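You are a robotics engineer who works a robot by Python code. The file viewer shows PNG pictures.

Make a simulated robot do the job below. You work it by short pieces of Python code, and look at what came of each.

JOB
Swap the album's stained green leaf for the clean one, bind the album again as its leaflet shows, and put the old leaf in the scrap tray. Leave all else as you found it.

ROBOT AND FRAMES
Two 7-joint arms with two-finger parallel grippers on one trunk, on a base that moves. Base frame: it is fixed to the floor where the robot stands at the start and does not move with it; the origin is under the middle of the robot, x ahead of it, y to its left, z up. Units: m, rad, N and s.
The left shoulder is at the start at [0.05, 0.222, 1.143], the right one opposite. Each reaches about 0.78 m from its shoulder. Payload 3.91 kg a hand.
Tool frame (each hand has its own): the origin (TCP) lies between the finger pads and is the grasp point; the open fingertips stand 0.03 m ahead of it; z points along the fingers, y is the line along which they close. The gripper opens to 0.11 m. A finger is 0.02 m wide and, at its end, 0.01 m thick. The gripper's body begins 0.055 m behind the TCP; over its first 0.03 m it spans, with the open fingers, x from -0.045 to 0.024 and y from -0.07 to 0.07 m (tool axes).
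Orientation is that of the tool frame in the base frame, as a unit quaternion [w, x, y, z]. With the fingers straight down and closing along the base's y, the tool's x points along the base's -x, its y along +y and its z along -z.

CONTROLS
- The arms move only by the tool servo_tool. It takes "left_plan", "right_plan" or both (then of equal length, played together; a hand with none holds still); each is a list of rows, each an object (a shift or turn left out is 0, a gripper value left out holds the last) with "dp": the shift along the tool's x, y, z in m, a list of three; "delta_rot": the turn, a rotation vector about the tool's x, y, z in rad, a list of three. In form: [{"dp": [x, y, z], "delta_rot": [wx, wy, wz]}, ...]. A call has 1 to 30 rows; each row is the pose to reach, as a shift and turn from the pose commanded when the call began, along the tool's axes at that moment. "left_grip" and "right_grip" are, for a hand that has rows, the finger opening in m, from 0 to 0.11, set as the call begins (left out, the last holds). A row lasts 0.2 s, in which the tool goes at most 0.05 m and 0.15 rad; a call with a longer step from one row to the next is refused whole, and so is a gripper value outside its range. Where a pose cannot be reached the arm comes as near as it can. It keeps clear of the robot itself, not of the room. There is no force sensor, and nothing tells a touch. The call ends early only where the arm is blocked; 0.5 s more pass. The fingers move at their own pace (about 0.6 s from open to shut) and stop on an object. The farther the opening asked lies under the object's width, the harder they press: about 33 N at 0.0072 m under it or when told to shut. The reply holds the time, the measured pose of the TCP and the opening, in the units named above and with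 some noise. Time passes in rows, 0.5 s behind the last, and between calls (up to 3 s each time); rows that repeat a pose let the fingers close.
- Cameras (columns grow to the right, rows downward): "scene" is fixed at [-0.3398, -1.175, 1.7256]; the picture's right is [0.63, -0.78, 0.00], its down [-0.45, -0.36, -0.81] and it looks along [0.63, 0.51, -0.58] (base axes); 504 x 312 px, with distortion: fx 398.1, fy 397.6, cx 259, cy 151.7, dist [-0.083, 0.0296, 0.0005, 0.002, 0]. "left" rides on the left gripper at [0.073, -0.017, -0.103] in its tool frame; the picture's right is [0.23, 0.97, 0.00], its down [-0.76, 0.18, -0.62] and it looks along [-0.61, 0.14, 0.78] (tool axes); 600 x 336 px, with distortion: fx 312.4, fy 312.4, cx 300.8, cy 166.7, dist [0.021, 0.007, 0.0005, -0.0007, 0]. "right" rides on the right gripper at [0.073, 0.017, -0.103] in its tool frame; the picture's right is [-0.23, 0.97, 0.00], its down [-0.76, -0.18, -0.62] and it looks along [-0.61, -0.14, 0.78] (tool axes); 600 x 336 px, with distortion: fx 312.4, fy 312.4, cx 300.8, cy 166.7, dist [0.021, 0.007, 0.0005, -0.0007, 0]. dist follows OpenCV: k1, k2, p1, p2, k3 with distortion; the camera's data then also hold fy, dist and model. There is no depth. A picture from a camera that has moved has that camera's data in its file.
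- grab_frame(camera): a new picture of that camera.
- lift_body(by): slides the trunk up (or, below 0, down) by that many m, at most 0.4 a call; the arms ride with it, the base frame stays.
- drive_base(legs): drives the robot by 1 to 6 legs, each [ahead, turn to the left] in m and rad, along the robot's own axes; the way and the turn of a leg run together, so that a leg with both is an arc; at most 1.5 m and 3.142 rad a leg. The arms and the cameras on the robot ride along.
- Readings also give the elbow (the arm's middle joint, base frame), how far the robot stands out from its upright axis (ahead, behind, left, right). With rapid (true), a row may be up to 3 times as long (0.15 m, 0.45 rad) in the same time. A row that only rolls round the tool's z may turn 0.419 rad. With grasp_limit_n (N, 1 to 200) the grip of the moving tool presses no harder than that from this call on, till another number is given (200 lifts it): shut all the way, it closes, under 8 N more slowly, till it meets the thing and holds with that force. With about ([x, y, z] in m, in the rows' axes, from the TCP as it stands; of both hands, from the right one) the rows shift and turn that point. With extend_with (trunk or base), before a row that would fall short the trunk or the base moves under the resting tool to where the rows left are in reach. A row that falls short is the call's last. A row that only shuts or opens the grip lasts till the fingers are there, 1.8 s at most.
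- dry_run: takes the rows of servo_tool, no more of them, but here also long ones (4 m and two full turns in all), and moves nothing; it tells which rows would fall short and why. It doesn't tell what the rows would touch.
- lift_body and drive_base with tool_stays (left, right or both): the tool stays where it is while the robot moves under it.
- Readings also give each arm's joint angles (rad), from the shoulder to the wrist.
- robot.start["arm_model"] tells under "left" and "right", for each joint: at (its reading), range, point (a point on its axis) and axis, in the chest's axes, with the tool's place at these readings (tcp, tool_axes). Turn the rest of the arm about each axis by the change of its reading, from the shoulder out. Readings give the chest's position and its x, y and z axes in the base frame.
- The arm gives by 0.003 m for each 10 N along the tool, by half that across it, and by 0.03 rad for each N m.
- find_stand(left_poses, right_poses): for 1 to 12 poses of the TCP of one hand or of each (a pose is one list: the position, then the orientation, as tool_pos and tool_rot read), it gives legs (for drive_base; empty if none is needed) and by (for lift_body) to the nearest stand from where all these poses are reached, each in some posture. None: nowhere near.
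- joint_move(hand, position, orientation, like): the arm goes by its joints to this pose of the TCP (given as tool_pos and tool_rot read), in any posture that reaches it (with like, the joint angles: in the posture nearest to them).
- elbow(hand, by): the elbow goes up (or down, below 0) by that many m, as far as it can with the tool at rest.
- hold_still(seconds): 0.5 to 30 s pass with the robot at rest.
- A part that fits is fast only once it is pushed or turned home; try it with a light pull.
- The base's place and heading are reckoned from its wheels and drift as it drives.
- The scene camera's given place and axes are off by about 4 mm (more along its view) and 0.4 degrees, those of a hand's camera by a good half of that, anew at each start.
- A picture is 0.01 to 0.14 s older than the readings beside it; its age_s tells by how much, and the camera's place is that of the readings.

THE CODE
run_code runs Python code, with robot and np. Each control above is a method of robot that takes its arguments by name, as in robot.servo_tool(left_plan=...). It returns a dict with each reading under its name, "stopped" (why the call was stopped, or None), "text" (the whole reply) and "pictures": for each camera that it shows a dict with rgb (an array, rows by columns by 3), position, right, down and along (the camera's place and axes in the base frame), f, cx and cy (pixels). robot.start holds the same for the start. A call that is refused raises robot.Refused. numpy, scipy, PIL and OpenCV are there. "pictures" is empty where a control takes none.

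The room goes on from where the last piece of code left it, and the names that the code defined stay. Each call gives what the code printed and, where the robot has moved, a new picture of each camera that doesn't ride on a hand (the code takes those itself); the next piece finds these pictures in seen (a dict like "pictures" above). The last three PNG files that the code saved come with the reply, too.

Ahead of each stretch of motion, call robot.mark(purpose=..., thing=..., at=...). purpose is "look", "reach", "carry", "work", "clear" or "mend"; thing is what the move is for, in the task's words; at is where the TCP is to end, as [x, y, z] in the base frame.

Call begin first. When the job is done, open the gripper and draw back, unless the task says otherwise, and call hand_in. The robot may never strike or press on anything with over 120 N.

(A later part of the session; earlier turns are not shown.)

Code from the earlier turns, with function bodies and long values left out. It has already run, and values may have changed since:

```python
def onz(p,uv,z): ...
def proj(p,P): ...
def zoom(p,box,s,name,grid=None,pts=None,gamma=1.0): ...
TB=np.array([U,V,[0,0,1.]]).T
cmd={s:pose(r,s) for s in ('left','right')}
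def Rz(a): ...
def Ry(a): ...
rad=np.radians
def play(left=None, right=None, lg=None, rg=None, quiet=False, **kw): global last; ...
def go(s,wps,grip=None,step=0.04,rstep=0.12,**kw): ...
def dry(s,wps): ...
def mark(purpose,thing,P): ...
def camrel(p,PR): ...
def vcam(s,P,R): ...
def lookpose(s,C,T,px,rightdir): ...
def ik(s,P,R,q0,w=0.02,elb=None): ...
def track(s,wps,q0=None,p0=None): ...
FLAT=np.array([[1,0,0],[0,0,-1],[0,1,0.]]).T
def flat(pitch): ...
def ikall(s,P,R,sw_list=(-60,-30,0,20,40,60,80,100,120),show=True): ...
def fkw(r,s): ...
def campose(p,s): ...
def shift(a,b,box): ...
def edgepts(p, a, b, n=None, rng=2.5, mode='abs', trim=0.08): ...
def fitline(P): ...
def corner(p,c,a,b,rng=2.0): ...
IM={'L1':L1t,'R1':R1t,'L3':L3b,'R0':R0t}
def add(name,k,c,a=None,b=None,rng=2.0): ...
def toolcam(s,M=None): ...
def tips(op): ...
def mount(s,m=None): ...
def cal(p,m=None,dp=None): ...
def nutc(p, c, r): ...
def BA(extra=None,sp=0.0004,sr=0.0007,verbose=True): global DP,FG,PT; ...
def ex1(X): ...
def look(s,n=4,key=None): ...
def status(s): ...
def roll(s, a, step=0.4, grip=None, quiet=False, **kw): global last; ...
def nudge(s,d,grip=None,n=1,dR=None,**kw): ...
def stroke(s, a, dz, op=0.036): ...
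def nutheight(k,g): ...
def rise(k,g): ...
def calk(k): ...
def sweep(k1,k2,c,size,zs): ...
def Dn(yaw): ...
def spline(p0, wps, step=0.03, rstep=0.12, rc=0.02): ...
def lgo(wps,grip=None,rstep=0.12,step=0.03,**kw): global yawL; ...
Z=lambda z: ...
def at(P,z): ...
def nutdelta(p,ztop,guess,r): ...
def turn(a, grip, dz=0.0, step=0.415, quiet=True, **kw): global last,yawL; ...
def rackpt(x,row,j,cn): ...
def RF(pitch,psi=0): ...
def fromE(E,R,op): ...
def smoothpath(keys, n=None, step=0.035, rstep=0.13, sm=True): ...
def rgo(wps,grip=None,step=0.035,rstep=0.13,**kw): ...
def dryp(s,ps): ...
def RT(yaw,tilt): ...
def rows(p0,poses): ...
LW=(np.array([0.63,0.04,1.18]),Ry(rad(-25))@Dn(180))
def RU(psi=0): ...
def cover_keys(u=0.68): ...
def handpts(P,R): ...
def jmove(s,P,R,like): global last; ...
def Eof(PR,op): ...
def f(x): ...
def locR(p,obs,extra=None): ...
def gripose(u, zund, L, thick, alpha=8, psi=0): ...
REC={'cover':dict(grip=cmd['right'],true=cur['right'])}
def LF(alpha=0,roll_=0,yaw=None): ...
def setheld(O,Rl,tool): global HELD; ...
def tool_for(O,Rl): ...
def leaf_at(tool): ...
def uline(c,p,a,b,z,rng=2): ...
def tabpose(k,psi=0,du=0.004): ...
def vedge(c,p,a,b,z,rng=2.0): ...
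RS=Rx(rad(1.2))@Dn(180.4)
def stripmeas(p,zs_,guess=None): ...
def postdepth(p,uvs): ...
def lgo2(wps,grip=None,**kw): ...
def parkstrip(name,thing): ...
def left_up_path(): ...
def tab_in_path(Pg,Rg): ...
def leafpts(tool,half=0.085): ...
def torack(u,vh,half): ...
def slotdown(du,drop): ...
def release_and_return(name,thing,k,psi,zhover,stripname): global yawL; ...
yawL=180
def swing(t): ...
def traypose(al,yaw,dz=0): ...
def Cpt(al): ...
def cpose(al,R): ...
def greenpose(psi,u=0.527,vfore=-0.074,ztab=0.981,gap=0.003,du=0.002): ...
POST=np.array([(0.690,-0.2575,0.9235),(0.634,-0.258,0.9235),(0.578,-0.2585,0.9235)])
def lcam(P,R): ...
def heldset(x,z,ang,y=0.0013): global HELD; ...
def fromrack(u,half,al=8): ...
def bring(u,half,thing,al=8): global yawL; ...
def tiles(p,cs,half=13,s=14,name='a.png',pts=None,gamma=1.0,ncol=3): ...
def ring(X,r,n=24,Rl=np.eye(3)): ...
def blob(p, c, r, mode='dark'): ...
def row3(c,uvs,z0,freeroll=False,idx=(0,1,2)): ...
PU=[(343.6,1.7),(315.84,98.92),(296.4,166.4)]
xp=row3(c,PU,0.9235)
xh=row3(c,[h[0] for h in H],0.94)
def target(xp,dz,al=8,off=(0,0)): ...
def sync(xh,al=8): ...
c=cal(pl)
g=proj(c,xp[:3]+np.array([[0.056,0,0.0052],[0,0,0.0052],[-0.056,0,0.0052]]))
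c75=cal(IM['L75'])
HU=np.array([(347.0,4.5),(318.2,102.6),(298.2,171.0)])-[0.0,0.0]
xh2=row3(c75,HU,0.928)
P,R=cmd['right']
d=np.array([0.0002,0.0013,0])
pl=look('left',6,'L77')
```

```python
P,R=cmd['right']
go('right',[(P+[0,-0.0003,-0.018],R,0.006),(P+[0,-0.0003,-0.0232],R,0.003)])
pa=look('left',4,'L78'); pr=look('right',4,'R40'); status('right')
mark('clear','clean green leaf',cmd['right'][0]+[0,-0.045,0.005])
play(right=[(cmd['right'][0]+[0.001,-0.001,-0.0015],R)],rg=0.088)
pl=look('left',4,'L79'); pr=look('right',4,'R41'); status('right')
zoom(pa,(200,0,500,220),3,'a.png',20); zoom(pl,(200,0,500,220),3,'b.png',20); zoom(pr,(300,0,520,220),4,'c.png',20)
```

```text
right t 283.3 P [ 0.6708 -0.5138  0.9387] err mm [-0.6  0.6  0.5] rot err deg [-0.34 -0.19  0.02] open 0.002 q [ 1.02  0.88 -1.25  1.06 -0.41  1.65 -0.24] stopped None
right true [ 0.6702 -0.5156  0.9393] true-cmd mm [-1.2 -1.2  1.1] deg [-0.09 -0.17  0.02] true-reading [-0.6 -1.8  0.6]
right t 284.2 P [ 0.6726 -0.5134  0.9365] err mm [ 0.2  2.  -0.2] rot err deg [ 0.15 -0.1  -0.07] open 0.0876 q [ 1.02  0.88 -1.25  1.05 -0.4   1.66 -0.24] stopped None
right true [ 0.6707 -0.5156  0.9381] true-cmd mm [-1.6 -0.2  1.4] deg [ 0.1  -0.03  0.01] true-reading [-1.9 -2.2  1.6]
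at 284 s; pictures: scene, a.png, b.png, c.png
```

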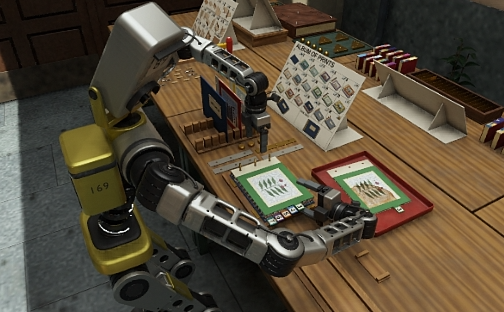

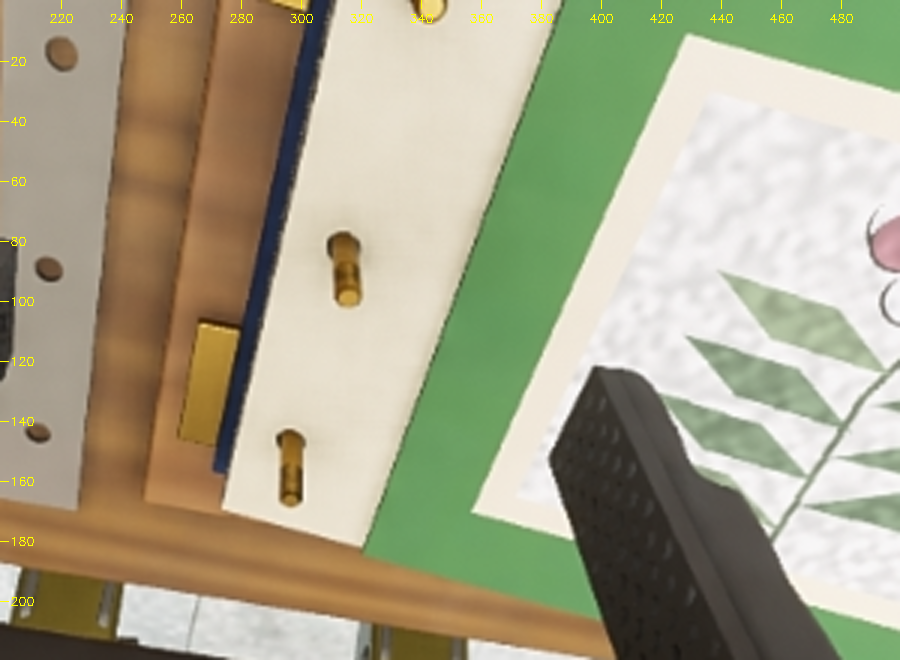

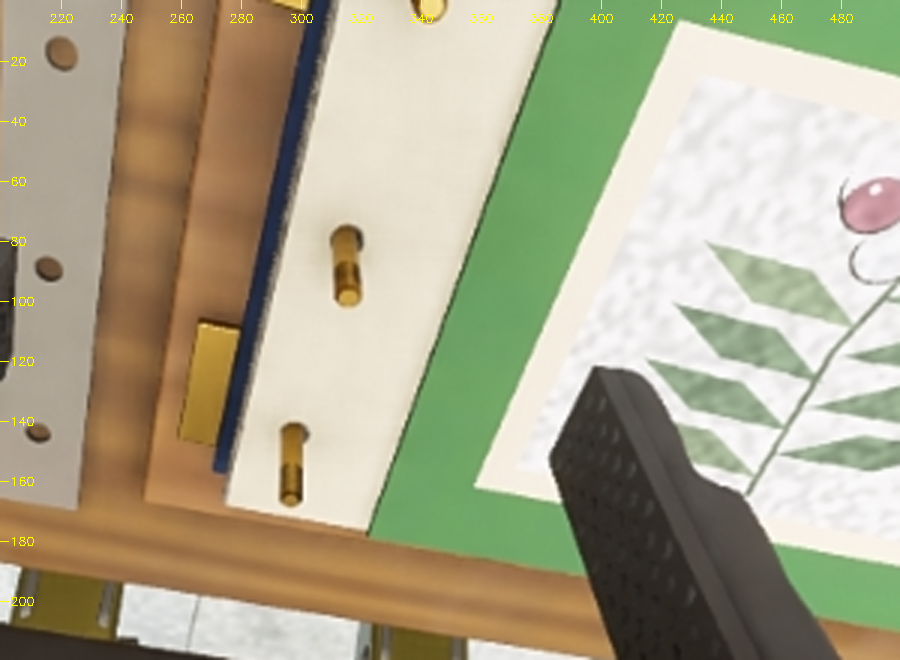

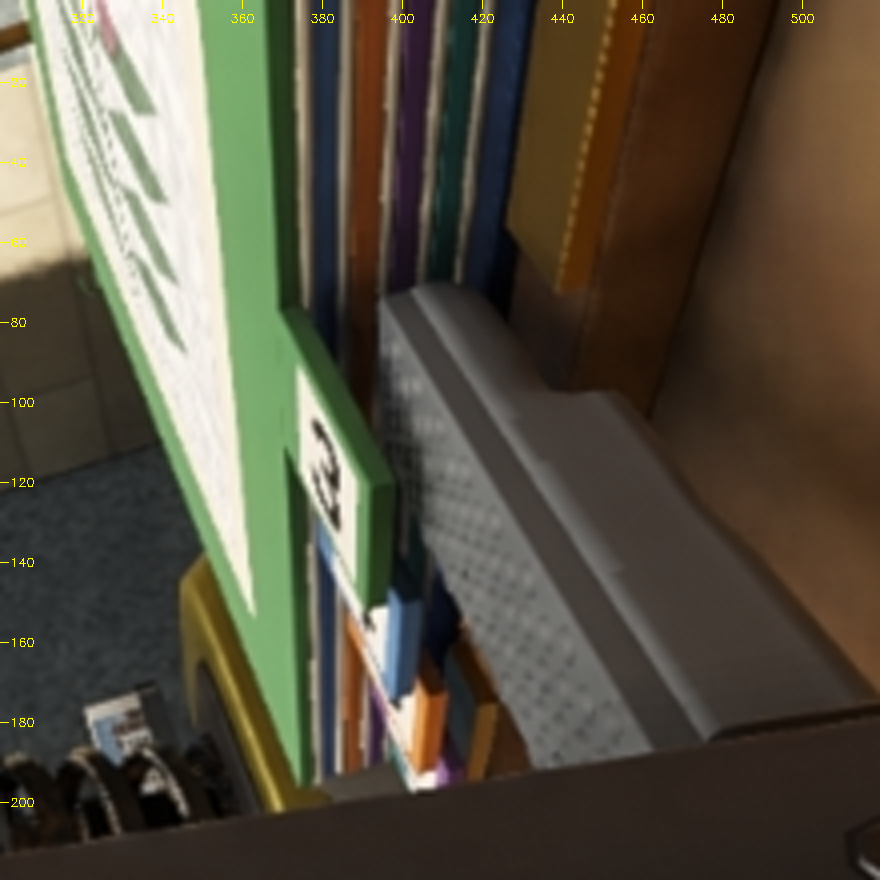

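```python
RW=(np.array([0.70,-0.53,1.02]),LF(6,25)@FLAT)
def right_out_path():
    P,R=cmd['right']
    return smoothpath([cmd['right'],(P+[0.003,-0.032,0],R,0.011),(P+[0.008,-0.045,0.03],R,0.02),RW])
def to_strip(name,thing,lg=0.034):
    Pk,Rk=REC[name]['park']; P=cmd['left'][0]
    psL=smoothpath([cmd['left'],(at(P*0.25+Pk*0.75,0.975),Rk),(at(Pk,0.93),Rk,0.025),(at(Pk,0.8975),Rk,0.012)])
    psR=right_out_path(); mark('reach',thing,Pk)
    play(left=psL,right=psR,lg=lg)
to_strip('s3','third spacer strip')
pl=look('left',4,'L80'); status('left'); stripmeas(pl,0.8637); stripmeas(IM['s3_rel'],0.8637)
zoom(pl,(100,0,500,230),3,'a.png',20)
```

```text
left t 286.9 P [ 0.7931 -0.1963  0.9003] err mm [-0.9  0.7  2.8] rot err deg [-0.05  0.12 -0.24] open 0.0335 q [ 1.62  0.05 -2.02  0.72 -1.2   1.34  0.57] stopped None
right t 286.9 P [ 0.7    -0.5307  1.0222] err mm [-0.  -0.7  2.2] rot err deg [-0.04  0.2  -0.16] open 0.0876 q [ 0.96  1.1  -1.05  1.36 -0.33  1.28 -0.49] stopped None
left true [ 0.7924 -0.195   0.9001] true-cmd mm [-1.6  2.   2.6] deg [-0.16  0.16 -0.12] true-reading [-0.6  1.3 -0.2]
strip edges rel. fingertip centre mm [ 13.45 -14.42] centre -0.48 width 27.87
strip edges rel. fingertip centre mm [ 14.17 -13.81] centre 0.18 width 27.98
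at 287 s; pictures: scene, a.png
```

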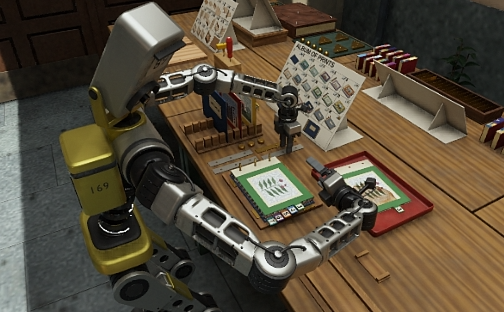

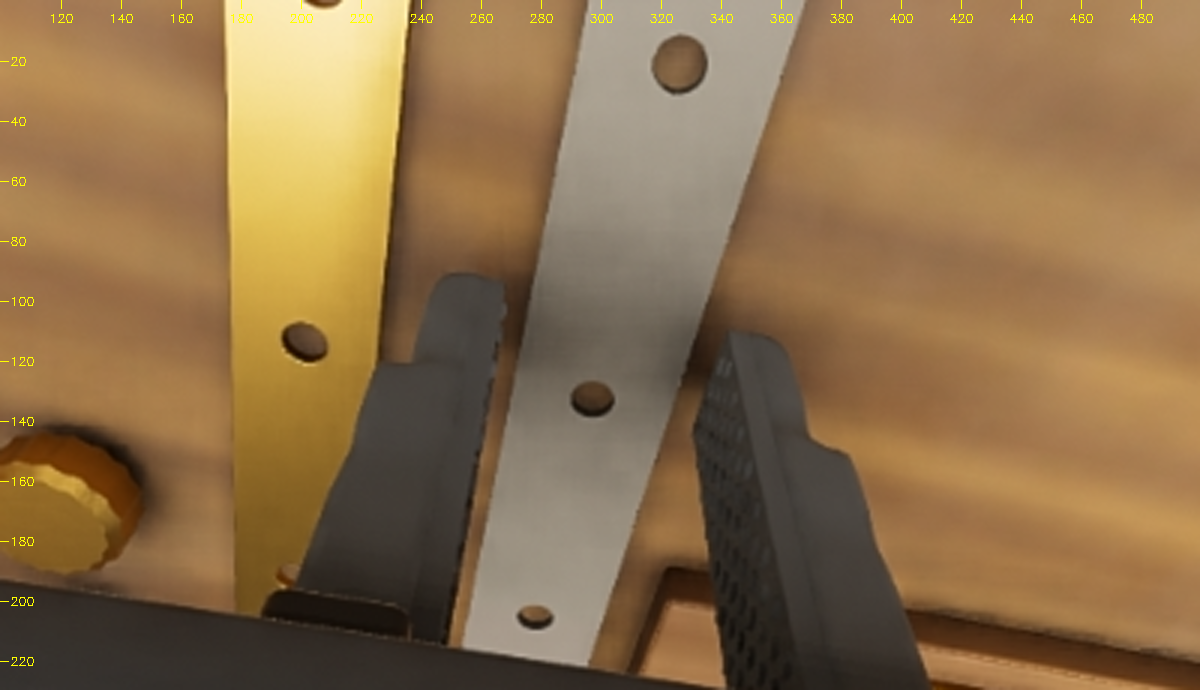

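```python
def pickstrip(name,dv=0,du=0):
    Pk,Rk=REC[name]['park']
    go('left',[(Pk+[du,dv,0],Rk)],step=0.0045,quiet=True)
    r=play(left=[cmd['left']],lg=0.0)
    p=look('left',4,name+'_regrip'); status('left'); return r['left_opening']
def overposts(thing,zseat,zh=0.9575,uv=(0.649,-0.2585)):
    P,R=cmd['left']; mark('carry',thing,at(uv,zseat))
    G=np.array([uv[0],uv[1],0])
    lgo2([(at(P,0.90),R,0.012),(at(P,0.955),RS),(at(P*0.45+G*0.55,0.972),RS),(at(G,0.968),RS,0.02),(at(G,zh),RS,0.005)])
o=pickstrip('s3',-0.0003,0.0005)
zoom(IM['s3_regrip'],(100,0,500,230),3,'b.png',20)
assert 0.0255<o<0.028
overposts('third spacer strip',0.9242)
pl=look('left',6,'L81'); status('left')
tiles(pl,[(326,25),(296,141),(276,214)],half=14,s=14)
zoom(pl,(100,0,500,230),3,'c.png',20)
```

```text
left t 288.2 P [ 0.7955 -0.1969  0.8926] err mm [1.  0.4 2.8] rot err deg [-0.21  0.32  0.23] open 0.0271 q [ 1.6   0.03 -2.02  0.68 -1.21  1.33  0.56] stopped None
left true [ 0.7947 -0.1951  0.8925] true-cmd mm [0.2 2.2 2.7] deg [-0.06  0.22  0.37] true-reading [-0.8  1.8 -0.1]
left t 291.1 P [ 0.6485 -0.2599  0.9605] err mm [-0.5 -1.4  3. ] rot err deg [-0.21  0.32  0.23] open 0.0271 q [ 1.92  0.21 -2.02  1.57 -1.21  1.24  1.18] stopped None
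left true [ 0.65   -0.2575  0.9598] true-cmd mm [1.  1.  2.3] deg [-0.12  0.2   0.28] true-reading [ 1.5  2.4 -0.7]
at 291 s; pictures: scene, b.png, a.png, c.png
```

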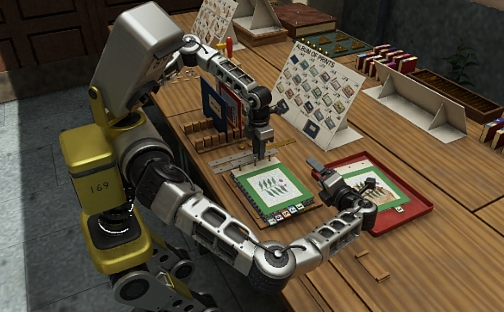

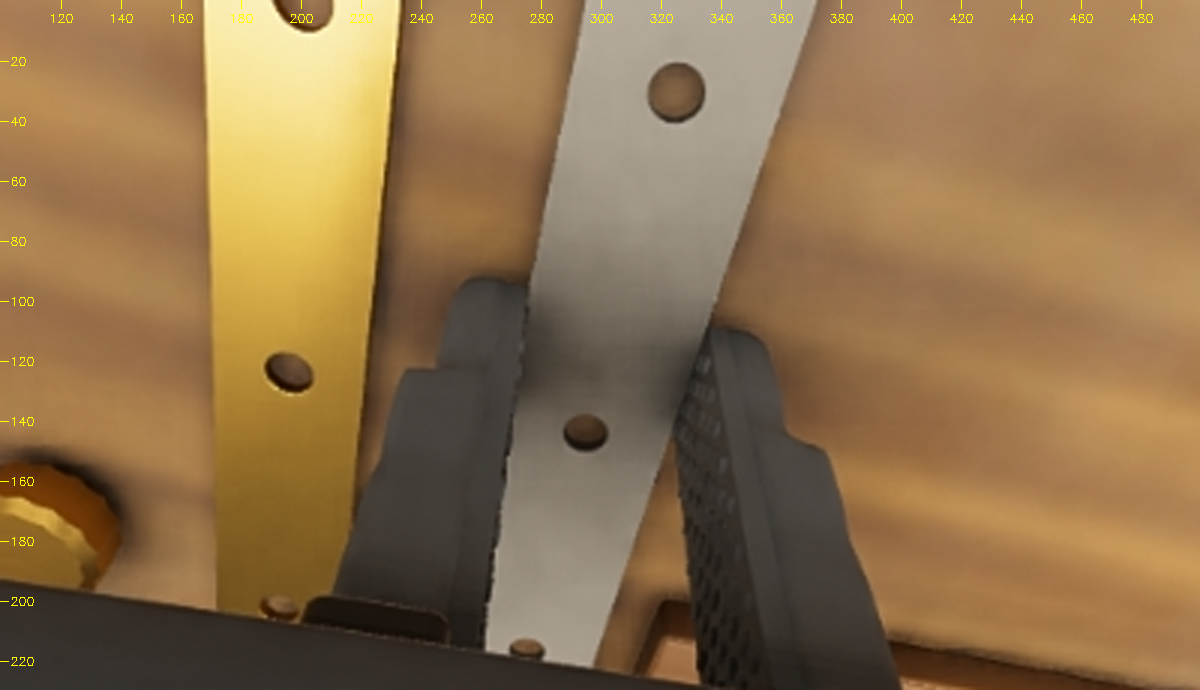

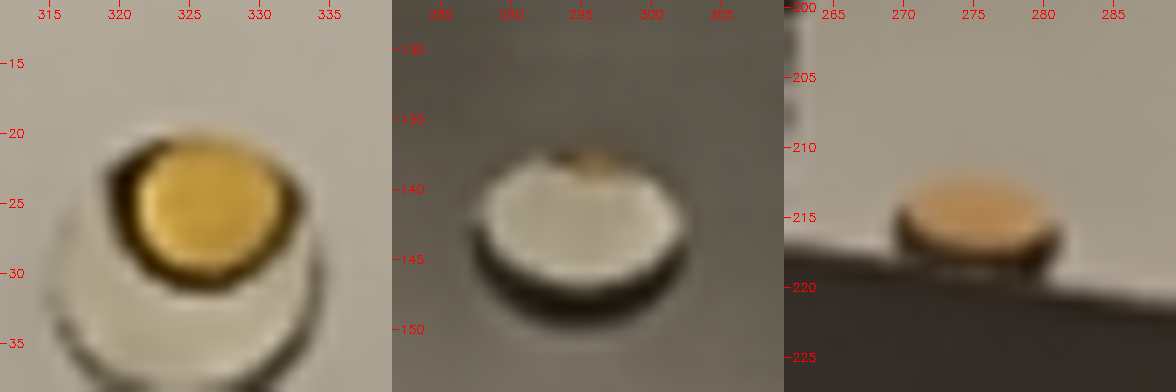

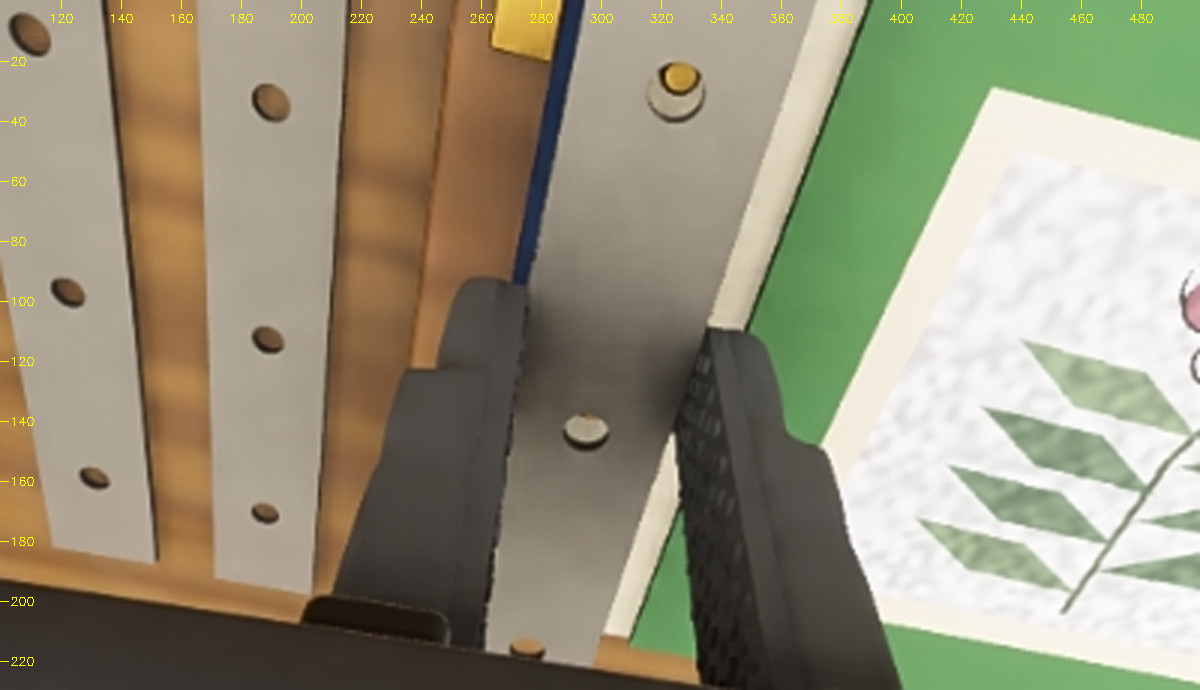

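```python
c=cal(pl)
xh=row3(c,[(324.9,30.3),(294.8,143.6),(275.2,216.3)],0.933,True)
print('strip top rel tcp',(xh[:3]-c['tcp'])*1000)
for z in (0.9225,0.9235,0.9245):
    print(z,(onz(c,(326.4,25.1),z)-(xh[:3]+0.056*np.array([1,xh[3],0])))*1000,(onz(c,(296,135.9),z)-xh[:3])*1000)
c2=cal(IM['L68']); x2=row3(c2,[(326.4,24.8),(295.6,140.8),(275.6,215.4)],0.937,True); print((x2[:3]-c2['tcp'])*1000)
```

```text
row centre [ 0.6362 -0.257   0.9311] yaw 0.68 roll 0.18 res [ 0.03  0.01 -0.08 -0.02  0.05  0.01  0.  ]
strip top rel tcp [-13.7763   0.484  -28.7035]
0.9225 [-0.0486 -1.0294 -8.554 ] [-0.7941 -0.5876 -8.554 ]
0.9235 [ 0.1844 -0.9124 -7.554 ] [-0.1556 -0.469  -7.554 ]
0.9245 [ 0.4174 -0.7954 -6.554 ] [ 0.4829 -0.3504 -6.554 ]
  row centre [ 0.6363 -0.2568  0.9351] yaw 0.41 roll -0.15 res [ 0.02  0.   -0.05 -0.01  0.03  0.01  0.  ]
[-11.5644   0.6082 -28.3567]
at 291 s; pictures: none, as the robot has not moved
```

```python
P,R=cmd['left']; R2=Rz(rad(-0.35))@R; d=np.array([0,-0.0005,0])
play(left=[(P+d+[0,0,-0.002],R2),(P+d+[0,0,-0.0055],R2),(P+d+[0,0,-0.009],R2)])
pl=look('left',6,'L82'); status('left')
tiles(pl,[(325,30),(295,143),(276,214)],half=14,s=14)
```

```text
left t 292.2 P [ 0.648  -0.2595  0.9512] err mm [-1.  -0.5  2.7] rot err deg [-0.05  0.12  0.22] open 0.0271 q [ 1.91  0.21 -2.03  1.57 -1.22  1.23  1.18] stopped None
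left true [ 0.6486 -0.2571  0.9508] true-cmd mm [-0.4  1.9  2.3] deg [-0.08  0.09  0.09] true-reading [ 0.6  2.4 -0.4]
at 292 s; pictures: scene, a.png
```

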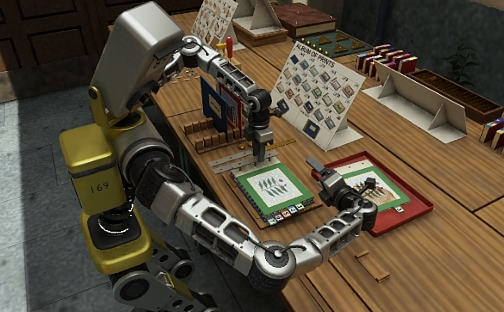

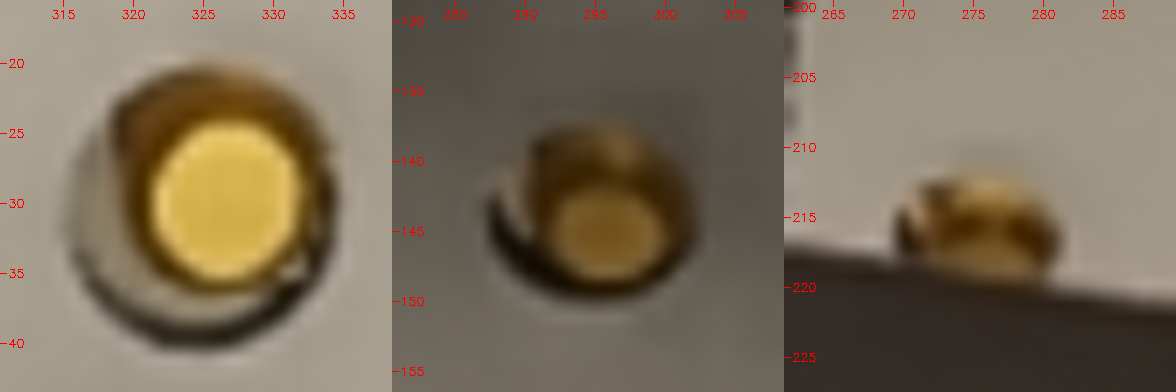

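```python
def seatstrip(name,thing,zs,d,lg=0.034):
    P,R=cmd['left']; P=P+np.array([d[0],d[1],0])
    go('left',[(at(P,zs+0.005),R,0.007),(at(P,zs),R,0.003)])
    p=look('left',4,name+'_seat'); status('left')
    mark('clear',thing,at(P,0.97))
    play(left=[cmd['left']],lg=lg,quiet=True)
    p2=look('left',4,name+'_on')
    zoom(p,(200,0,420,230),3,'a.png',20); zoom(p2,(200,0,420,230),3,'b.png',20)
seatstrip('s3','third spacer strip',0.9248,(0.0003,-0.0006))
```

```text
left t 293.6 P [ 0.648  -0.2612  0.9276] err mm [-1.3 -1.6  2.8] rot err deg [-0.03  0.01  0.22] open 0.0271 q [ 1.87  0.19 -2.05  1.56 -1.26  1.19  1.19] stopped None
left true [ 0.6489 -0.2583  0.926 ] true-cmd mm [-0.4  1.3  1.2] deg [-0.02  0.02  0.19] true-reading [ 0.9  2.9 -1.6]
at 294 s; pictures: scene, a.png, b.png
```

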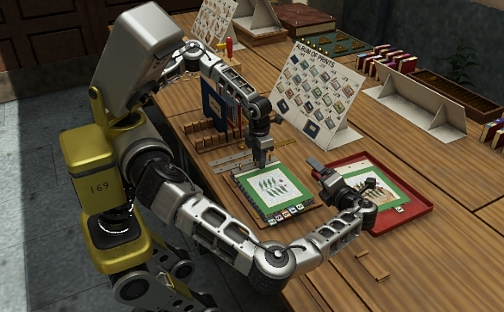

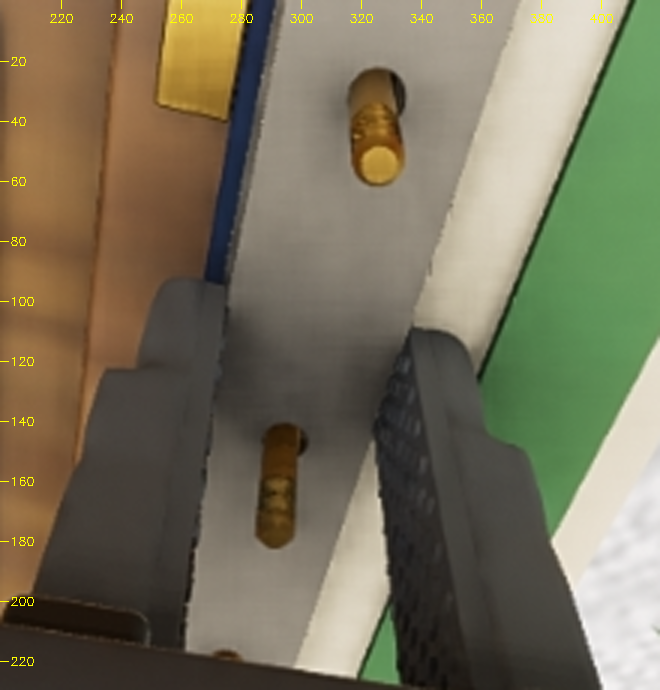

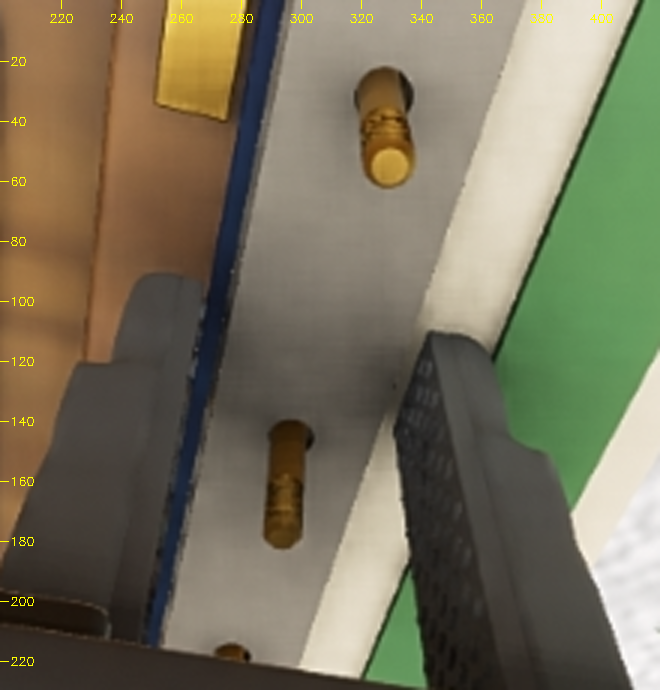

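```python
def to_rack(name,thing,op=0.026):
    global yawL
    Pk,Rk=REC[name]['rack']; P=cmd['left'][0]
    psL=smoothpath([cmd['left'],(at(P,0.965),cmd['left'][1],0.016),((0.64,-0.235,1.06),Ry(rad(-3))@Dn(180)),((0.635,-0.16,1.135),Ry(rad(-10))@Dn(180)),LW],step=0.04)
    psR=smoothpath([cmd['right'],((0.7*0.4+Pk[0]*0.6,-0.42,1.05),LF(3,65)@Rz(rad(0))@FLAT),((Pk[0],-0.27,1.05),Rk),(Pk-Rk[:,2]*0.075+[0,0,0.004],Rk),(Pk-Rk[:,2]*0.04,Rk,0.02)],step=0.04)
    psR=[cmd['right']]*2+psR
    n=max(len(psL),len(psR)); psL+=[psL[-1]]*(n-len(psL)); psR+=[psR[-1]]*(n-len(psR))
    gap=[float(round(a[0][1]-b[0][1],2)) for a,b in zip(psL,psR)]; print(gap); assert min(gap)>0.13
    mark('reach',thing,Pk)
    r=play(left=psL,right=psR,rg=op); yawL=180
    print(TB.T@np.array(r['right_elbow']))
to_rack('yellow','yellow leaf')
pr=look('right',4,'R42'); status('right'); pl=look('left',4,'L83')
zoom(pr,(150,0,450,230),4,'a.png',10); zoom(pl,(0,0,600,336),2,'c.png',40)
```

```text
[0.27, 0.27, 0.26, 0.25, 0.24, 0.24, 0.24, 0.25, 0.25, 0.25, 0.25, 0.25, 0.25, 0.23, 0.2, 0.18, 0.17]
left t 298.2 P [0.6293 0.0367 1.1796] err mm [-0.7 -3.3 -0.4] rot err deg [-0.03  0.01  0.19] open 0.0341 q [ 2.44  1.16 -1.92  1.87 -1.38  1.56  0.64] stopped None
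right t 298.2 P [ 0.7397 -0.1354  1.0083] err mm [-1.3 -2.3  0.4] rot err deg [-0.02  0.11 -0.21] open 0.0262 q [ 1.03  0.1  -1.05  1.03 -0.76  0.77 -1.48] stopped None
[ 0.5287 -0.5235  1.0012]
right true [ 0.7417 -0.136   1.0056] true-cmd mm [ 0.7 -2.9 -2.3] deg [-0.08  0.11  0.03] true-reading [ 2.  -0.6 -2.7]
at 298 s; pictures: scene, a.png, c.png
```

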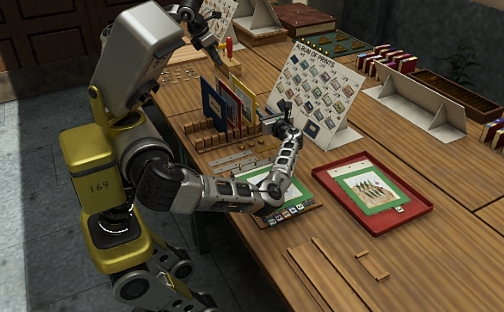

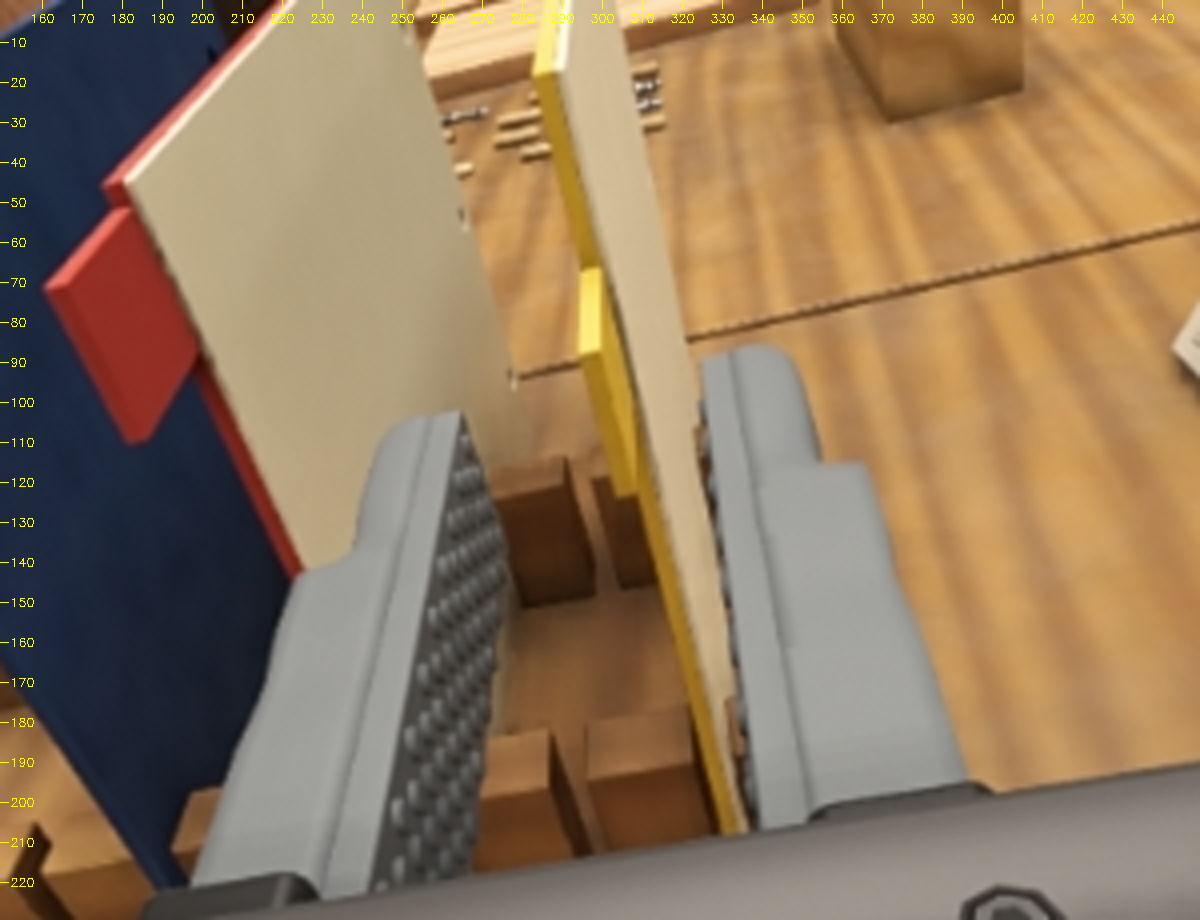

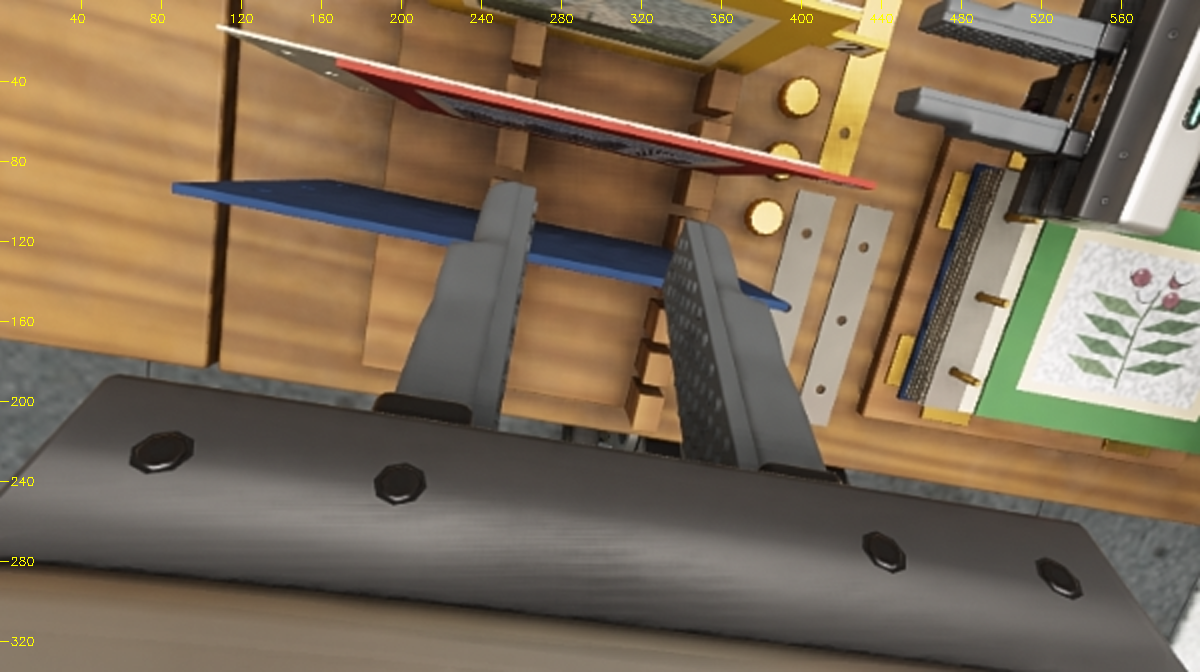

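```python
def in_rack(name,d):
    Pk,Rk=REC[name]['rack']; Pk=Pk+np.array(d)
    go('right',[(Pk-Rk[:,2]*0.01,Rk,0.012),(Pk,Rk,0.005)])
    pr=look('right',4,name+'_in'); status('right')
    zoom(pr,(220,20,400,220),4,'a.png',10); zoom(REC[name]['relR'],(220,20,400,220),4,'b.png',10)
in_rack('yellow',(0.0007,0.0005,0.0005))
```

```text
right t 299.4 P [ 0.7424 -0.0934  1.0081] err mm [ 0.8 -0.8 -0.3] rot err deg [-0.05  0.22 -0.09] open 0.0262 q [ 1.06 -0.03 -1.05  0.88 -0.76  0.77 -1.52] stopped None
right true [ 0.7405 -0.0937  1.007 ] true-cmd mm [-1.1 -1.1 -1.4] deg [-0.    0.15  0.02] true-reading [-1.9 -0.3 -1.1]
at 299 s; pictures: scene, a.png, b.png
```

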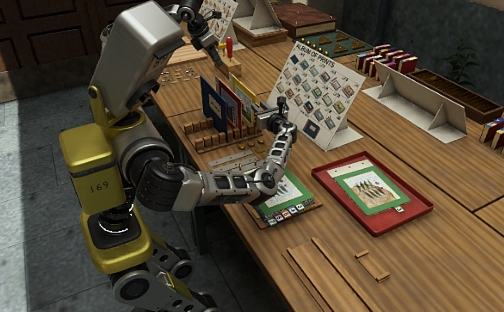

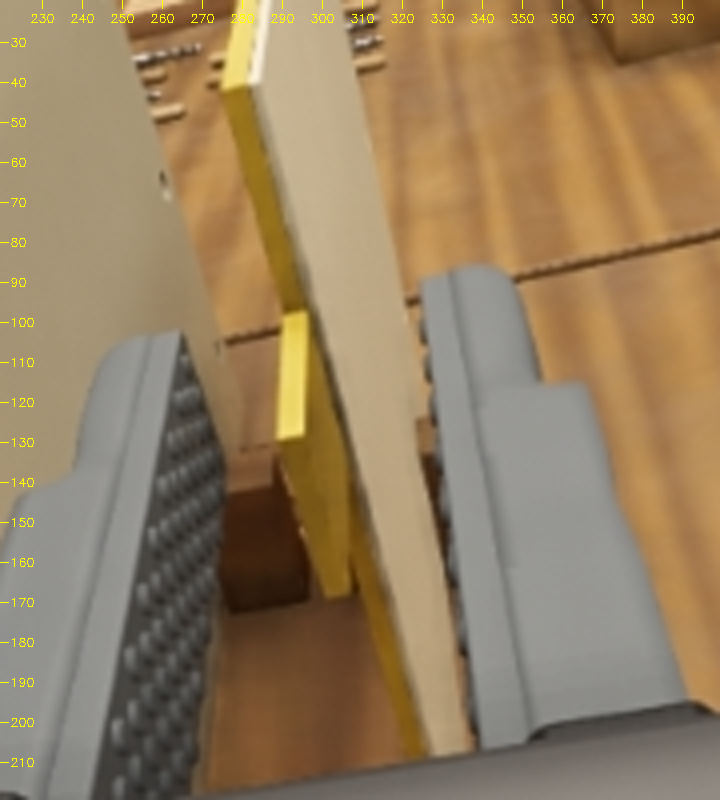

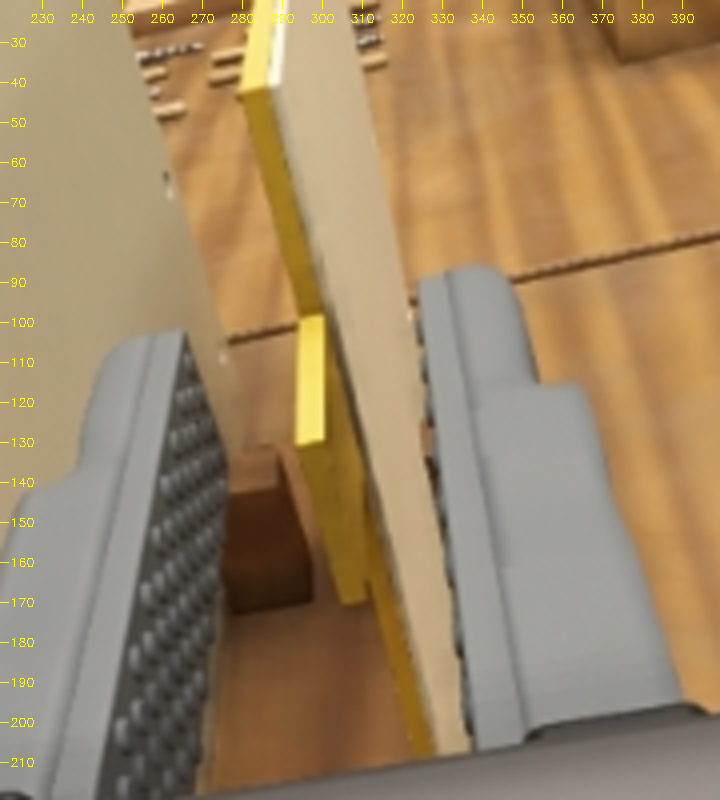

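```python
r=play(right=[cmd['right']],rg=0.0)
assert 0.0015<r['right_opening']<0.0035
HELD=REC['yellow']['held']; print(leaf_at(cmd['right'])[0])
LO=(np.array([0.654,-0.245,1.0]),Dn(180))
psR=smoothpath([cmd['right']]+fromrack(0.7405,0.085),step=0.035); dryp('right',psR)
for i,q in enumerate(psR): 
    L=leafpts(q); print(i,q[0].round(3),'spine',L[0].round(3),L[2].round(3))
```

```text
right t 300.0 P [ 0.7423 -0.0937  1.0083] err mm [ 0.7 -1.  -0.1] rot err deg [-0.09  0.16 -0.03] open 0.0022 q [ 1.06 -0.03 -1.05  0.88 -0.76  0.77 -1.52] stopped None
[0.7419 0.1665 0.9563]
29 every row is in reach
0 [ 0.742 -0.093  1.012] spine [0.742 0.18  0.874] [0.742 0.18  1.044]
1 [ 0.742 -0.093  1.018] spine [0.742 0.18  0.881] [0.742 0.18  1.051]
2 [ 0.742 -0.093  1.029] spine [0.742 0.18  0.892] [0.742 0.18  1.062]
3 [ 0.742 -0.093  1.042] spine [0.742 0.18  0.905] [0.742 0.18  1.075]
4 [ 0.742 -0.093  1.055] spine [0.742 0.18  0.918] [0.742 0.18  1.088]
5 [ 0.741 -0.113  1.064] spine [0.741 0.16  0.927] [0.741 0.16  1.097]
6 [ 0.74  -0.145  1.07 ] spine [0.741 0.128 0.932] [0.741 0.128 1.102]
7 [ 0.74  -0.179  1.072] spine [0.74  0.095 0.935] [0.74  0.095 1.105]
8 [ 0.74  -0.212  1.074] spine [0.74  0.061 0.936] [0.74  0.061 1.106]
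9 [ 0.74  -0.245  1.075] spine [0.74  0.028 0.938] [0.74  0.028 1.108]
10 [ 0.74  -0.279  1.076] spine [ 0.74  -0.006  0.939] [ 0.74  -0.006  1.109]
11 [ 0.74  -0.312  1.078] spine [ 0.74  -0.039  0.94 ] [ 0.74  -0.039  1.11 ]
12 [ 0.74  -0.346  1.079] spine [ 0.74  -0.072  0.942] [ 0.741 -0.072  1.112]
13 [ 0.742 -0.379  1.08 ] spine [ 0.738 -0.106  0.943] [ 0.743 -0.106  1.113]
14 [ 0.743 -0.413  1.081] spine [ 0.736 -0.14   0.944] [ 0.745 -0.14   1.114]
15 [ 0.739 -0.437  1.081] spine [ 0.722 -0.164  0.944] [ 0.745 -0.164  1.112]
16 [ 0.729 -0.453  1.077] spine [ 0.698 -0.181  0.942] [ 0.741 -0.18   1.107]
17 [ 0.719 -0.469  1.074] spine [ 0.674 -0.197  0.943] [ 0.737 -0.195  1.101]
18 [ 0.71  -0.485  1.071] spine [ 0.651 -0.213  0.945] [ 0.733 -0.211  1.094]
19 [ 0.7   -0.5    1.068] spine [ 0.628 -0.228  0.949] [ 0.728 -0.227  1.086]
20 [ 0.692 -0.513  1.064] spine [ 0.608 -0.242  0.952] [ 0.724 -0.24   1.076]
21 [ 0.69  -0.519  1.054] spine [ 0.594 -0.248  0.95 ] [ 0.725 -0.246  1.059]
22 [ 0.689 -0.524  1.043] spine [ 0.582 -0.253  0.949] [ 0.725 -0.251  1.041]
23 [ 0.688 -0.529  1.032] spine [ 0.571 -0.258  0.949] [ 0.725 -0.256  1.022]
24 [ 0.687 -0.533  1.022] spine [ 0.562 -0.264  0.95 ] [ 0.723 -0.261  1.004]
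25 [ 0.685 -0.538  1.011] spine [ 0.554 -0.268  0.952] [ 0.721 -0.267  0.985]
26 [ 0.685 -0.541  0.999] spine [ 0.55  -0.272  0.952] [ 0.719 -0.27   0.967]
27 [ 0.687 -0.541  0.985] spine [ 0.549 -0.272  0.943] [ 0.719 -0.27   0.948]
28 [ 0.688 -0.541  0.979] spine [ 0.549 -0.272  0.939] [ 0.719 -0.27   0.939]
at 300 s; pictures: scene
```

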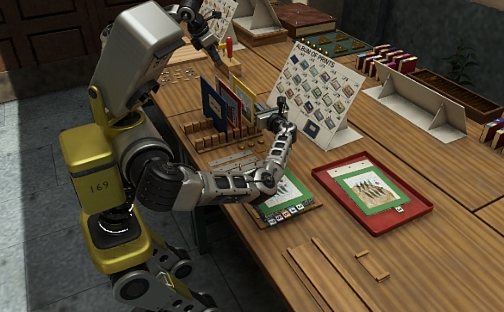

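```python
bring(0.7405,0.085,'yellow leaf')
pl=look('left',6,'L84'); status('left'); pr=look('right',4,'R43'); status('right')
c=cal(pl); gp=proj(c,POST+[0.0015,0.001,0]); gh=proj(c,POST+[0,-0.027,0.016]); print(gp,gh)
tiles(pl,list(gp)+list(gh),half=14,s=13); zoom(pl,(0,0,600,336),2,'b.png',40)
```

```text
L tip [0.643 0.021 1.15 ] leaf top [ 0.728 -0.227  1.086]
L tip [ 0.645 -0.016  1.143] leaf top [ 0.724 -0.24   1.076]
L tip [ 0.646 -0.054  1.136] leaf top [ 0.725 -0.246  1.059]
L tip [ 0.647 -0.092  1.13 ] leaf top [ 0.725 -0.251  1.041]
L tip [ 0.649 -0.13   1.124] leaf top [ 0.725 -0.256  1.022]
L tip [ 0.65  -0.163  1.108] leaf top [ 0.723 -0.261  1.004]
L tip [ 0.651 -0.191  1.081] leaf top [ 0.721 -0.267  0.985]
L tip [ 0.653 -0.219  1.055] leaf top [ 0.719 -0.27   0.967]
L tip [ 0.654 -0.242  1.029] leaf top [ 0.719 -0.27   0.948]
L tip [ 0.654 -0.245  1.005] leaf top [ 0.719 -0.27   0.939]
L tip [ 0.654 -0.245  0.981] leaf top [ 0.719 -0.27   0.939]
L tip [ 0.654 -0.245  0.97 ] leaf top [ 0.719 -0.27   0.939]
left t 307.3 P [ 0.6517 -0.2451  0.9995] err mm [-2.3 -0.1 -0.5] rot err deg [-0.07 -0.25  0.04] open 0.09 q [ 2.    0.28 -1.98  1.59 -1.16  1.3   1.13] stopped None
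right t 307.3 P [ 0.6885 -0.5417  0.9767] err mm [ 0.4 -0.7 -1.8] rot err deg [-0.23 -0.16  0.  ] open 0.0022 q [ 0.95  1.09 -1.15  1.3  -0.33  1.34 -0.18] stopped None
[ 0.5138 -0.0007  1.2594] [ 0.4133 -0.7676  1.0665]
left true [ 0.6526 -0.2432  0.9996] true-cmd mm [-1.4  1.8 -0.4] deg [ 0.1  -0.37  0.12] true-reading [0.9 1.8 0.1]
right true [ 0.6882 -0.5412  0.9787] true-cmd mm [ 0.1 -0.2  0.2] deg [-0.19 -0.08  0.06] true-reading [-0.3  0.5  2. ]
[[342.1411  18.1986]
 [315.792  110.8453]
 [297.1672 176.255 ]] [[397.4556  42.8179]
 [360.1388 134.7312]
 [334.2361 198.8013]]
at 307 s; pictures: scene, a.png, b.png
```

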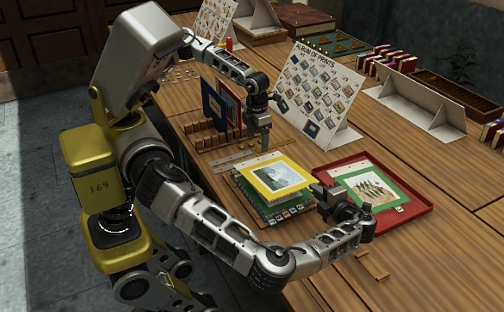

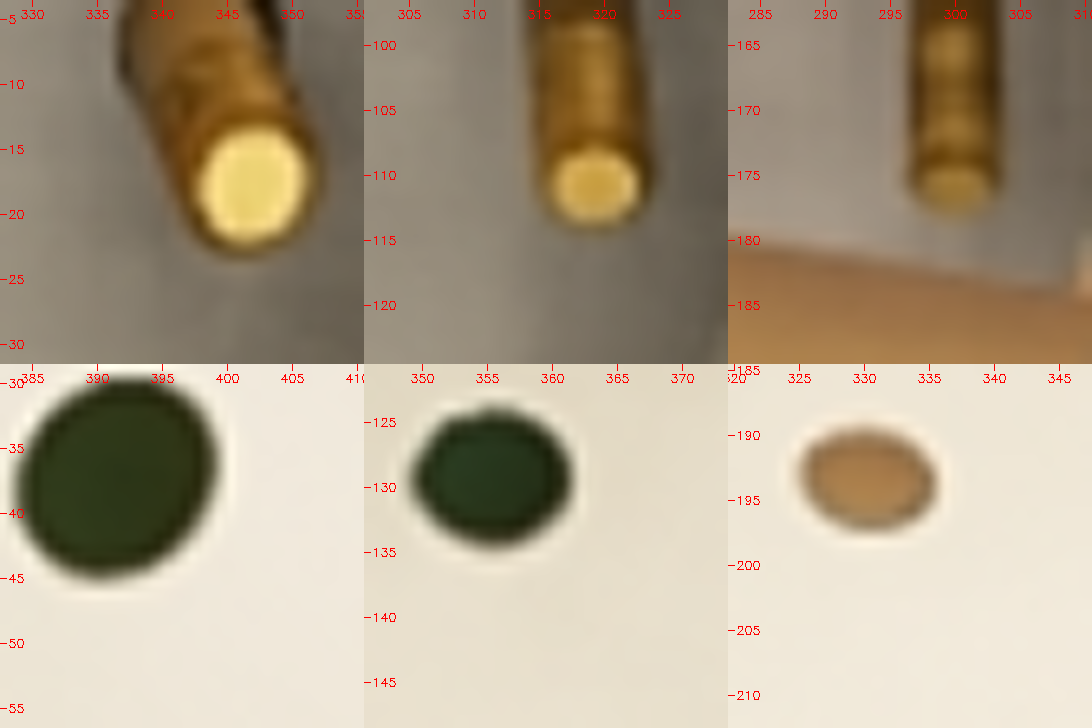

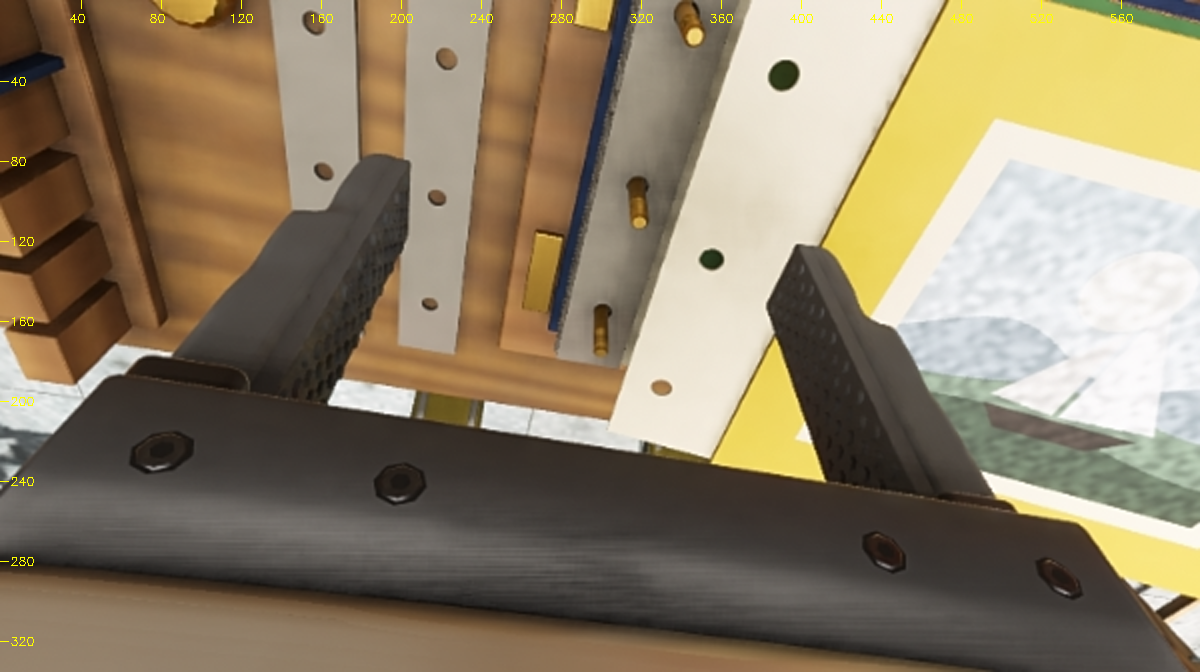

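```python
p=IM['L84']; cO=cal(p)
H=[blob(p,g,r) for g,r in [((391.5,37.3),7.7),((355.5,129.3),5.7),((330.3,193.4),4.6)]]; print([(h[0].round(2),h[1].round(1)) for h in H])
Pp=[blob(p,g,r,'bright') for g,r in [((346.9,17.6),4.2),((319.3,110.8),3.1)]]; print([(h[0].round(2),h[1].round(1)) for h in Pp])
PU=[Pp[0][0],Pp[1][0],(299.9,176.1)]
xp=row3(cO,PU,0.9235); xh=row3(cO,[h[0] for h in H],0.94)
sync(xh)
rgo([target(xp,0.012,off=(0,0.0007))+(0.012,),target(xp,0.0058,off=(0,0.0007))+(0.004,)])
pl=look('left',6,'L85'); pr=look('right',4,'R44'); status('right')
g=proj(cO,xp[:3]+np.array([[0.056,0,0.0055],[0,0,0.0055],[-0.056,0,0.0055]])); print(g)
tiles(pl,g,pts=np.array(PU))
print(shift(p,pl,(130,0,300,70)))
```

```text
[(array([391.49,  37.24]), array([14.3, 16.5])), (array([355.43, 129.28]), array([10.4, 12.1])), (array([330.33, 193.49]), array([ 7.9, 10.5]))]
[(array([346.9 ,  17.68]), array([7.6, 8.6])), (array([319.37, 110.84]), array([5.4, 6.3]))]
  row centre [ 0.6365 -0.259   0.9244] yaw 0.36 roll 0.31 res [ 0.02  0.03 -0.04 -0.09  0.02  0.06  0.1 ]
  row centre [ 0.6351 -0.2821  0.9359] yaw 0.45 roll 0.11 res [ 0.    0.01 -0.   -0.03  0.    0.02  0.04]
right t 308.6 P [ 0.6894 -0.5172  0.9729] err mm [0.2 0.1 0.1] rot err deg [0.22 0.03 0.15] open 0.0022 q [ 0.94  1.07 -1.15  1.34 -0.34  1.28 -0.17] stopped None
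elbow [ 0.4142 -0.7663  1.0595]
right true [ 0.6891 -0.5176  0.9741] true-cmd mm [-0.1 -0.3  1.3] deg [ 0.22 -0.11  0.11] true-reading [-0.3 -0.4  1.2]
[[348.7453  20.3961]
 [319.7439 114.9772]
 [299.4324 181.1802]]
(array([ 0.0172, -0.1662], dtype=float32), 0.9856110480345114)
at 309 s; pictures: scene, a.png
```

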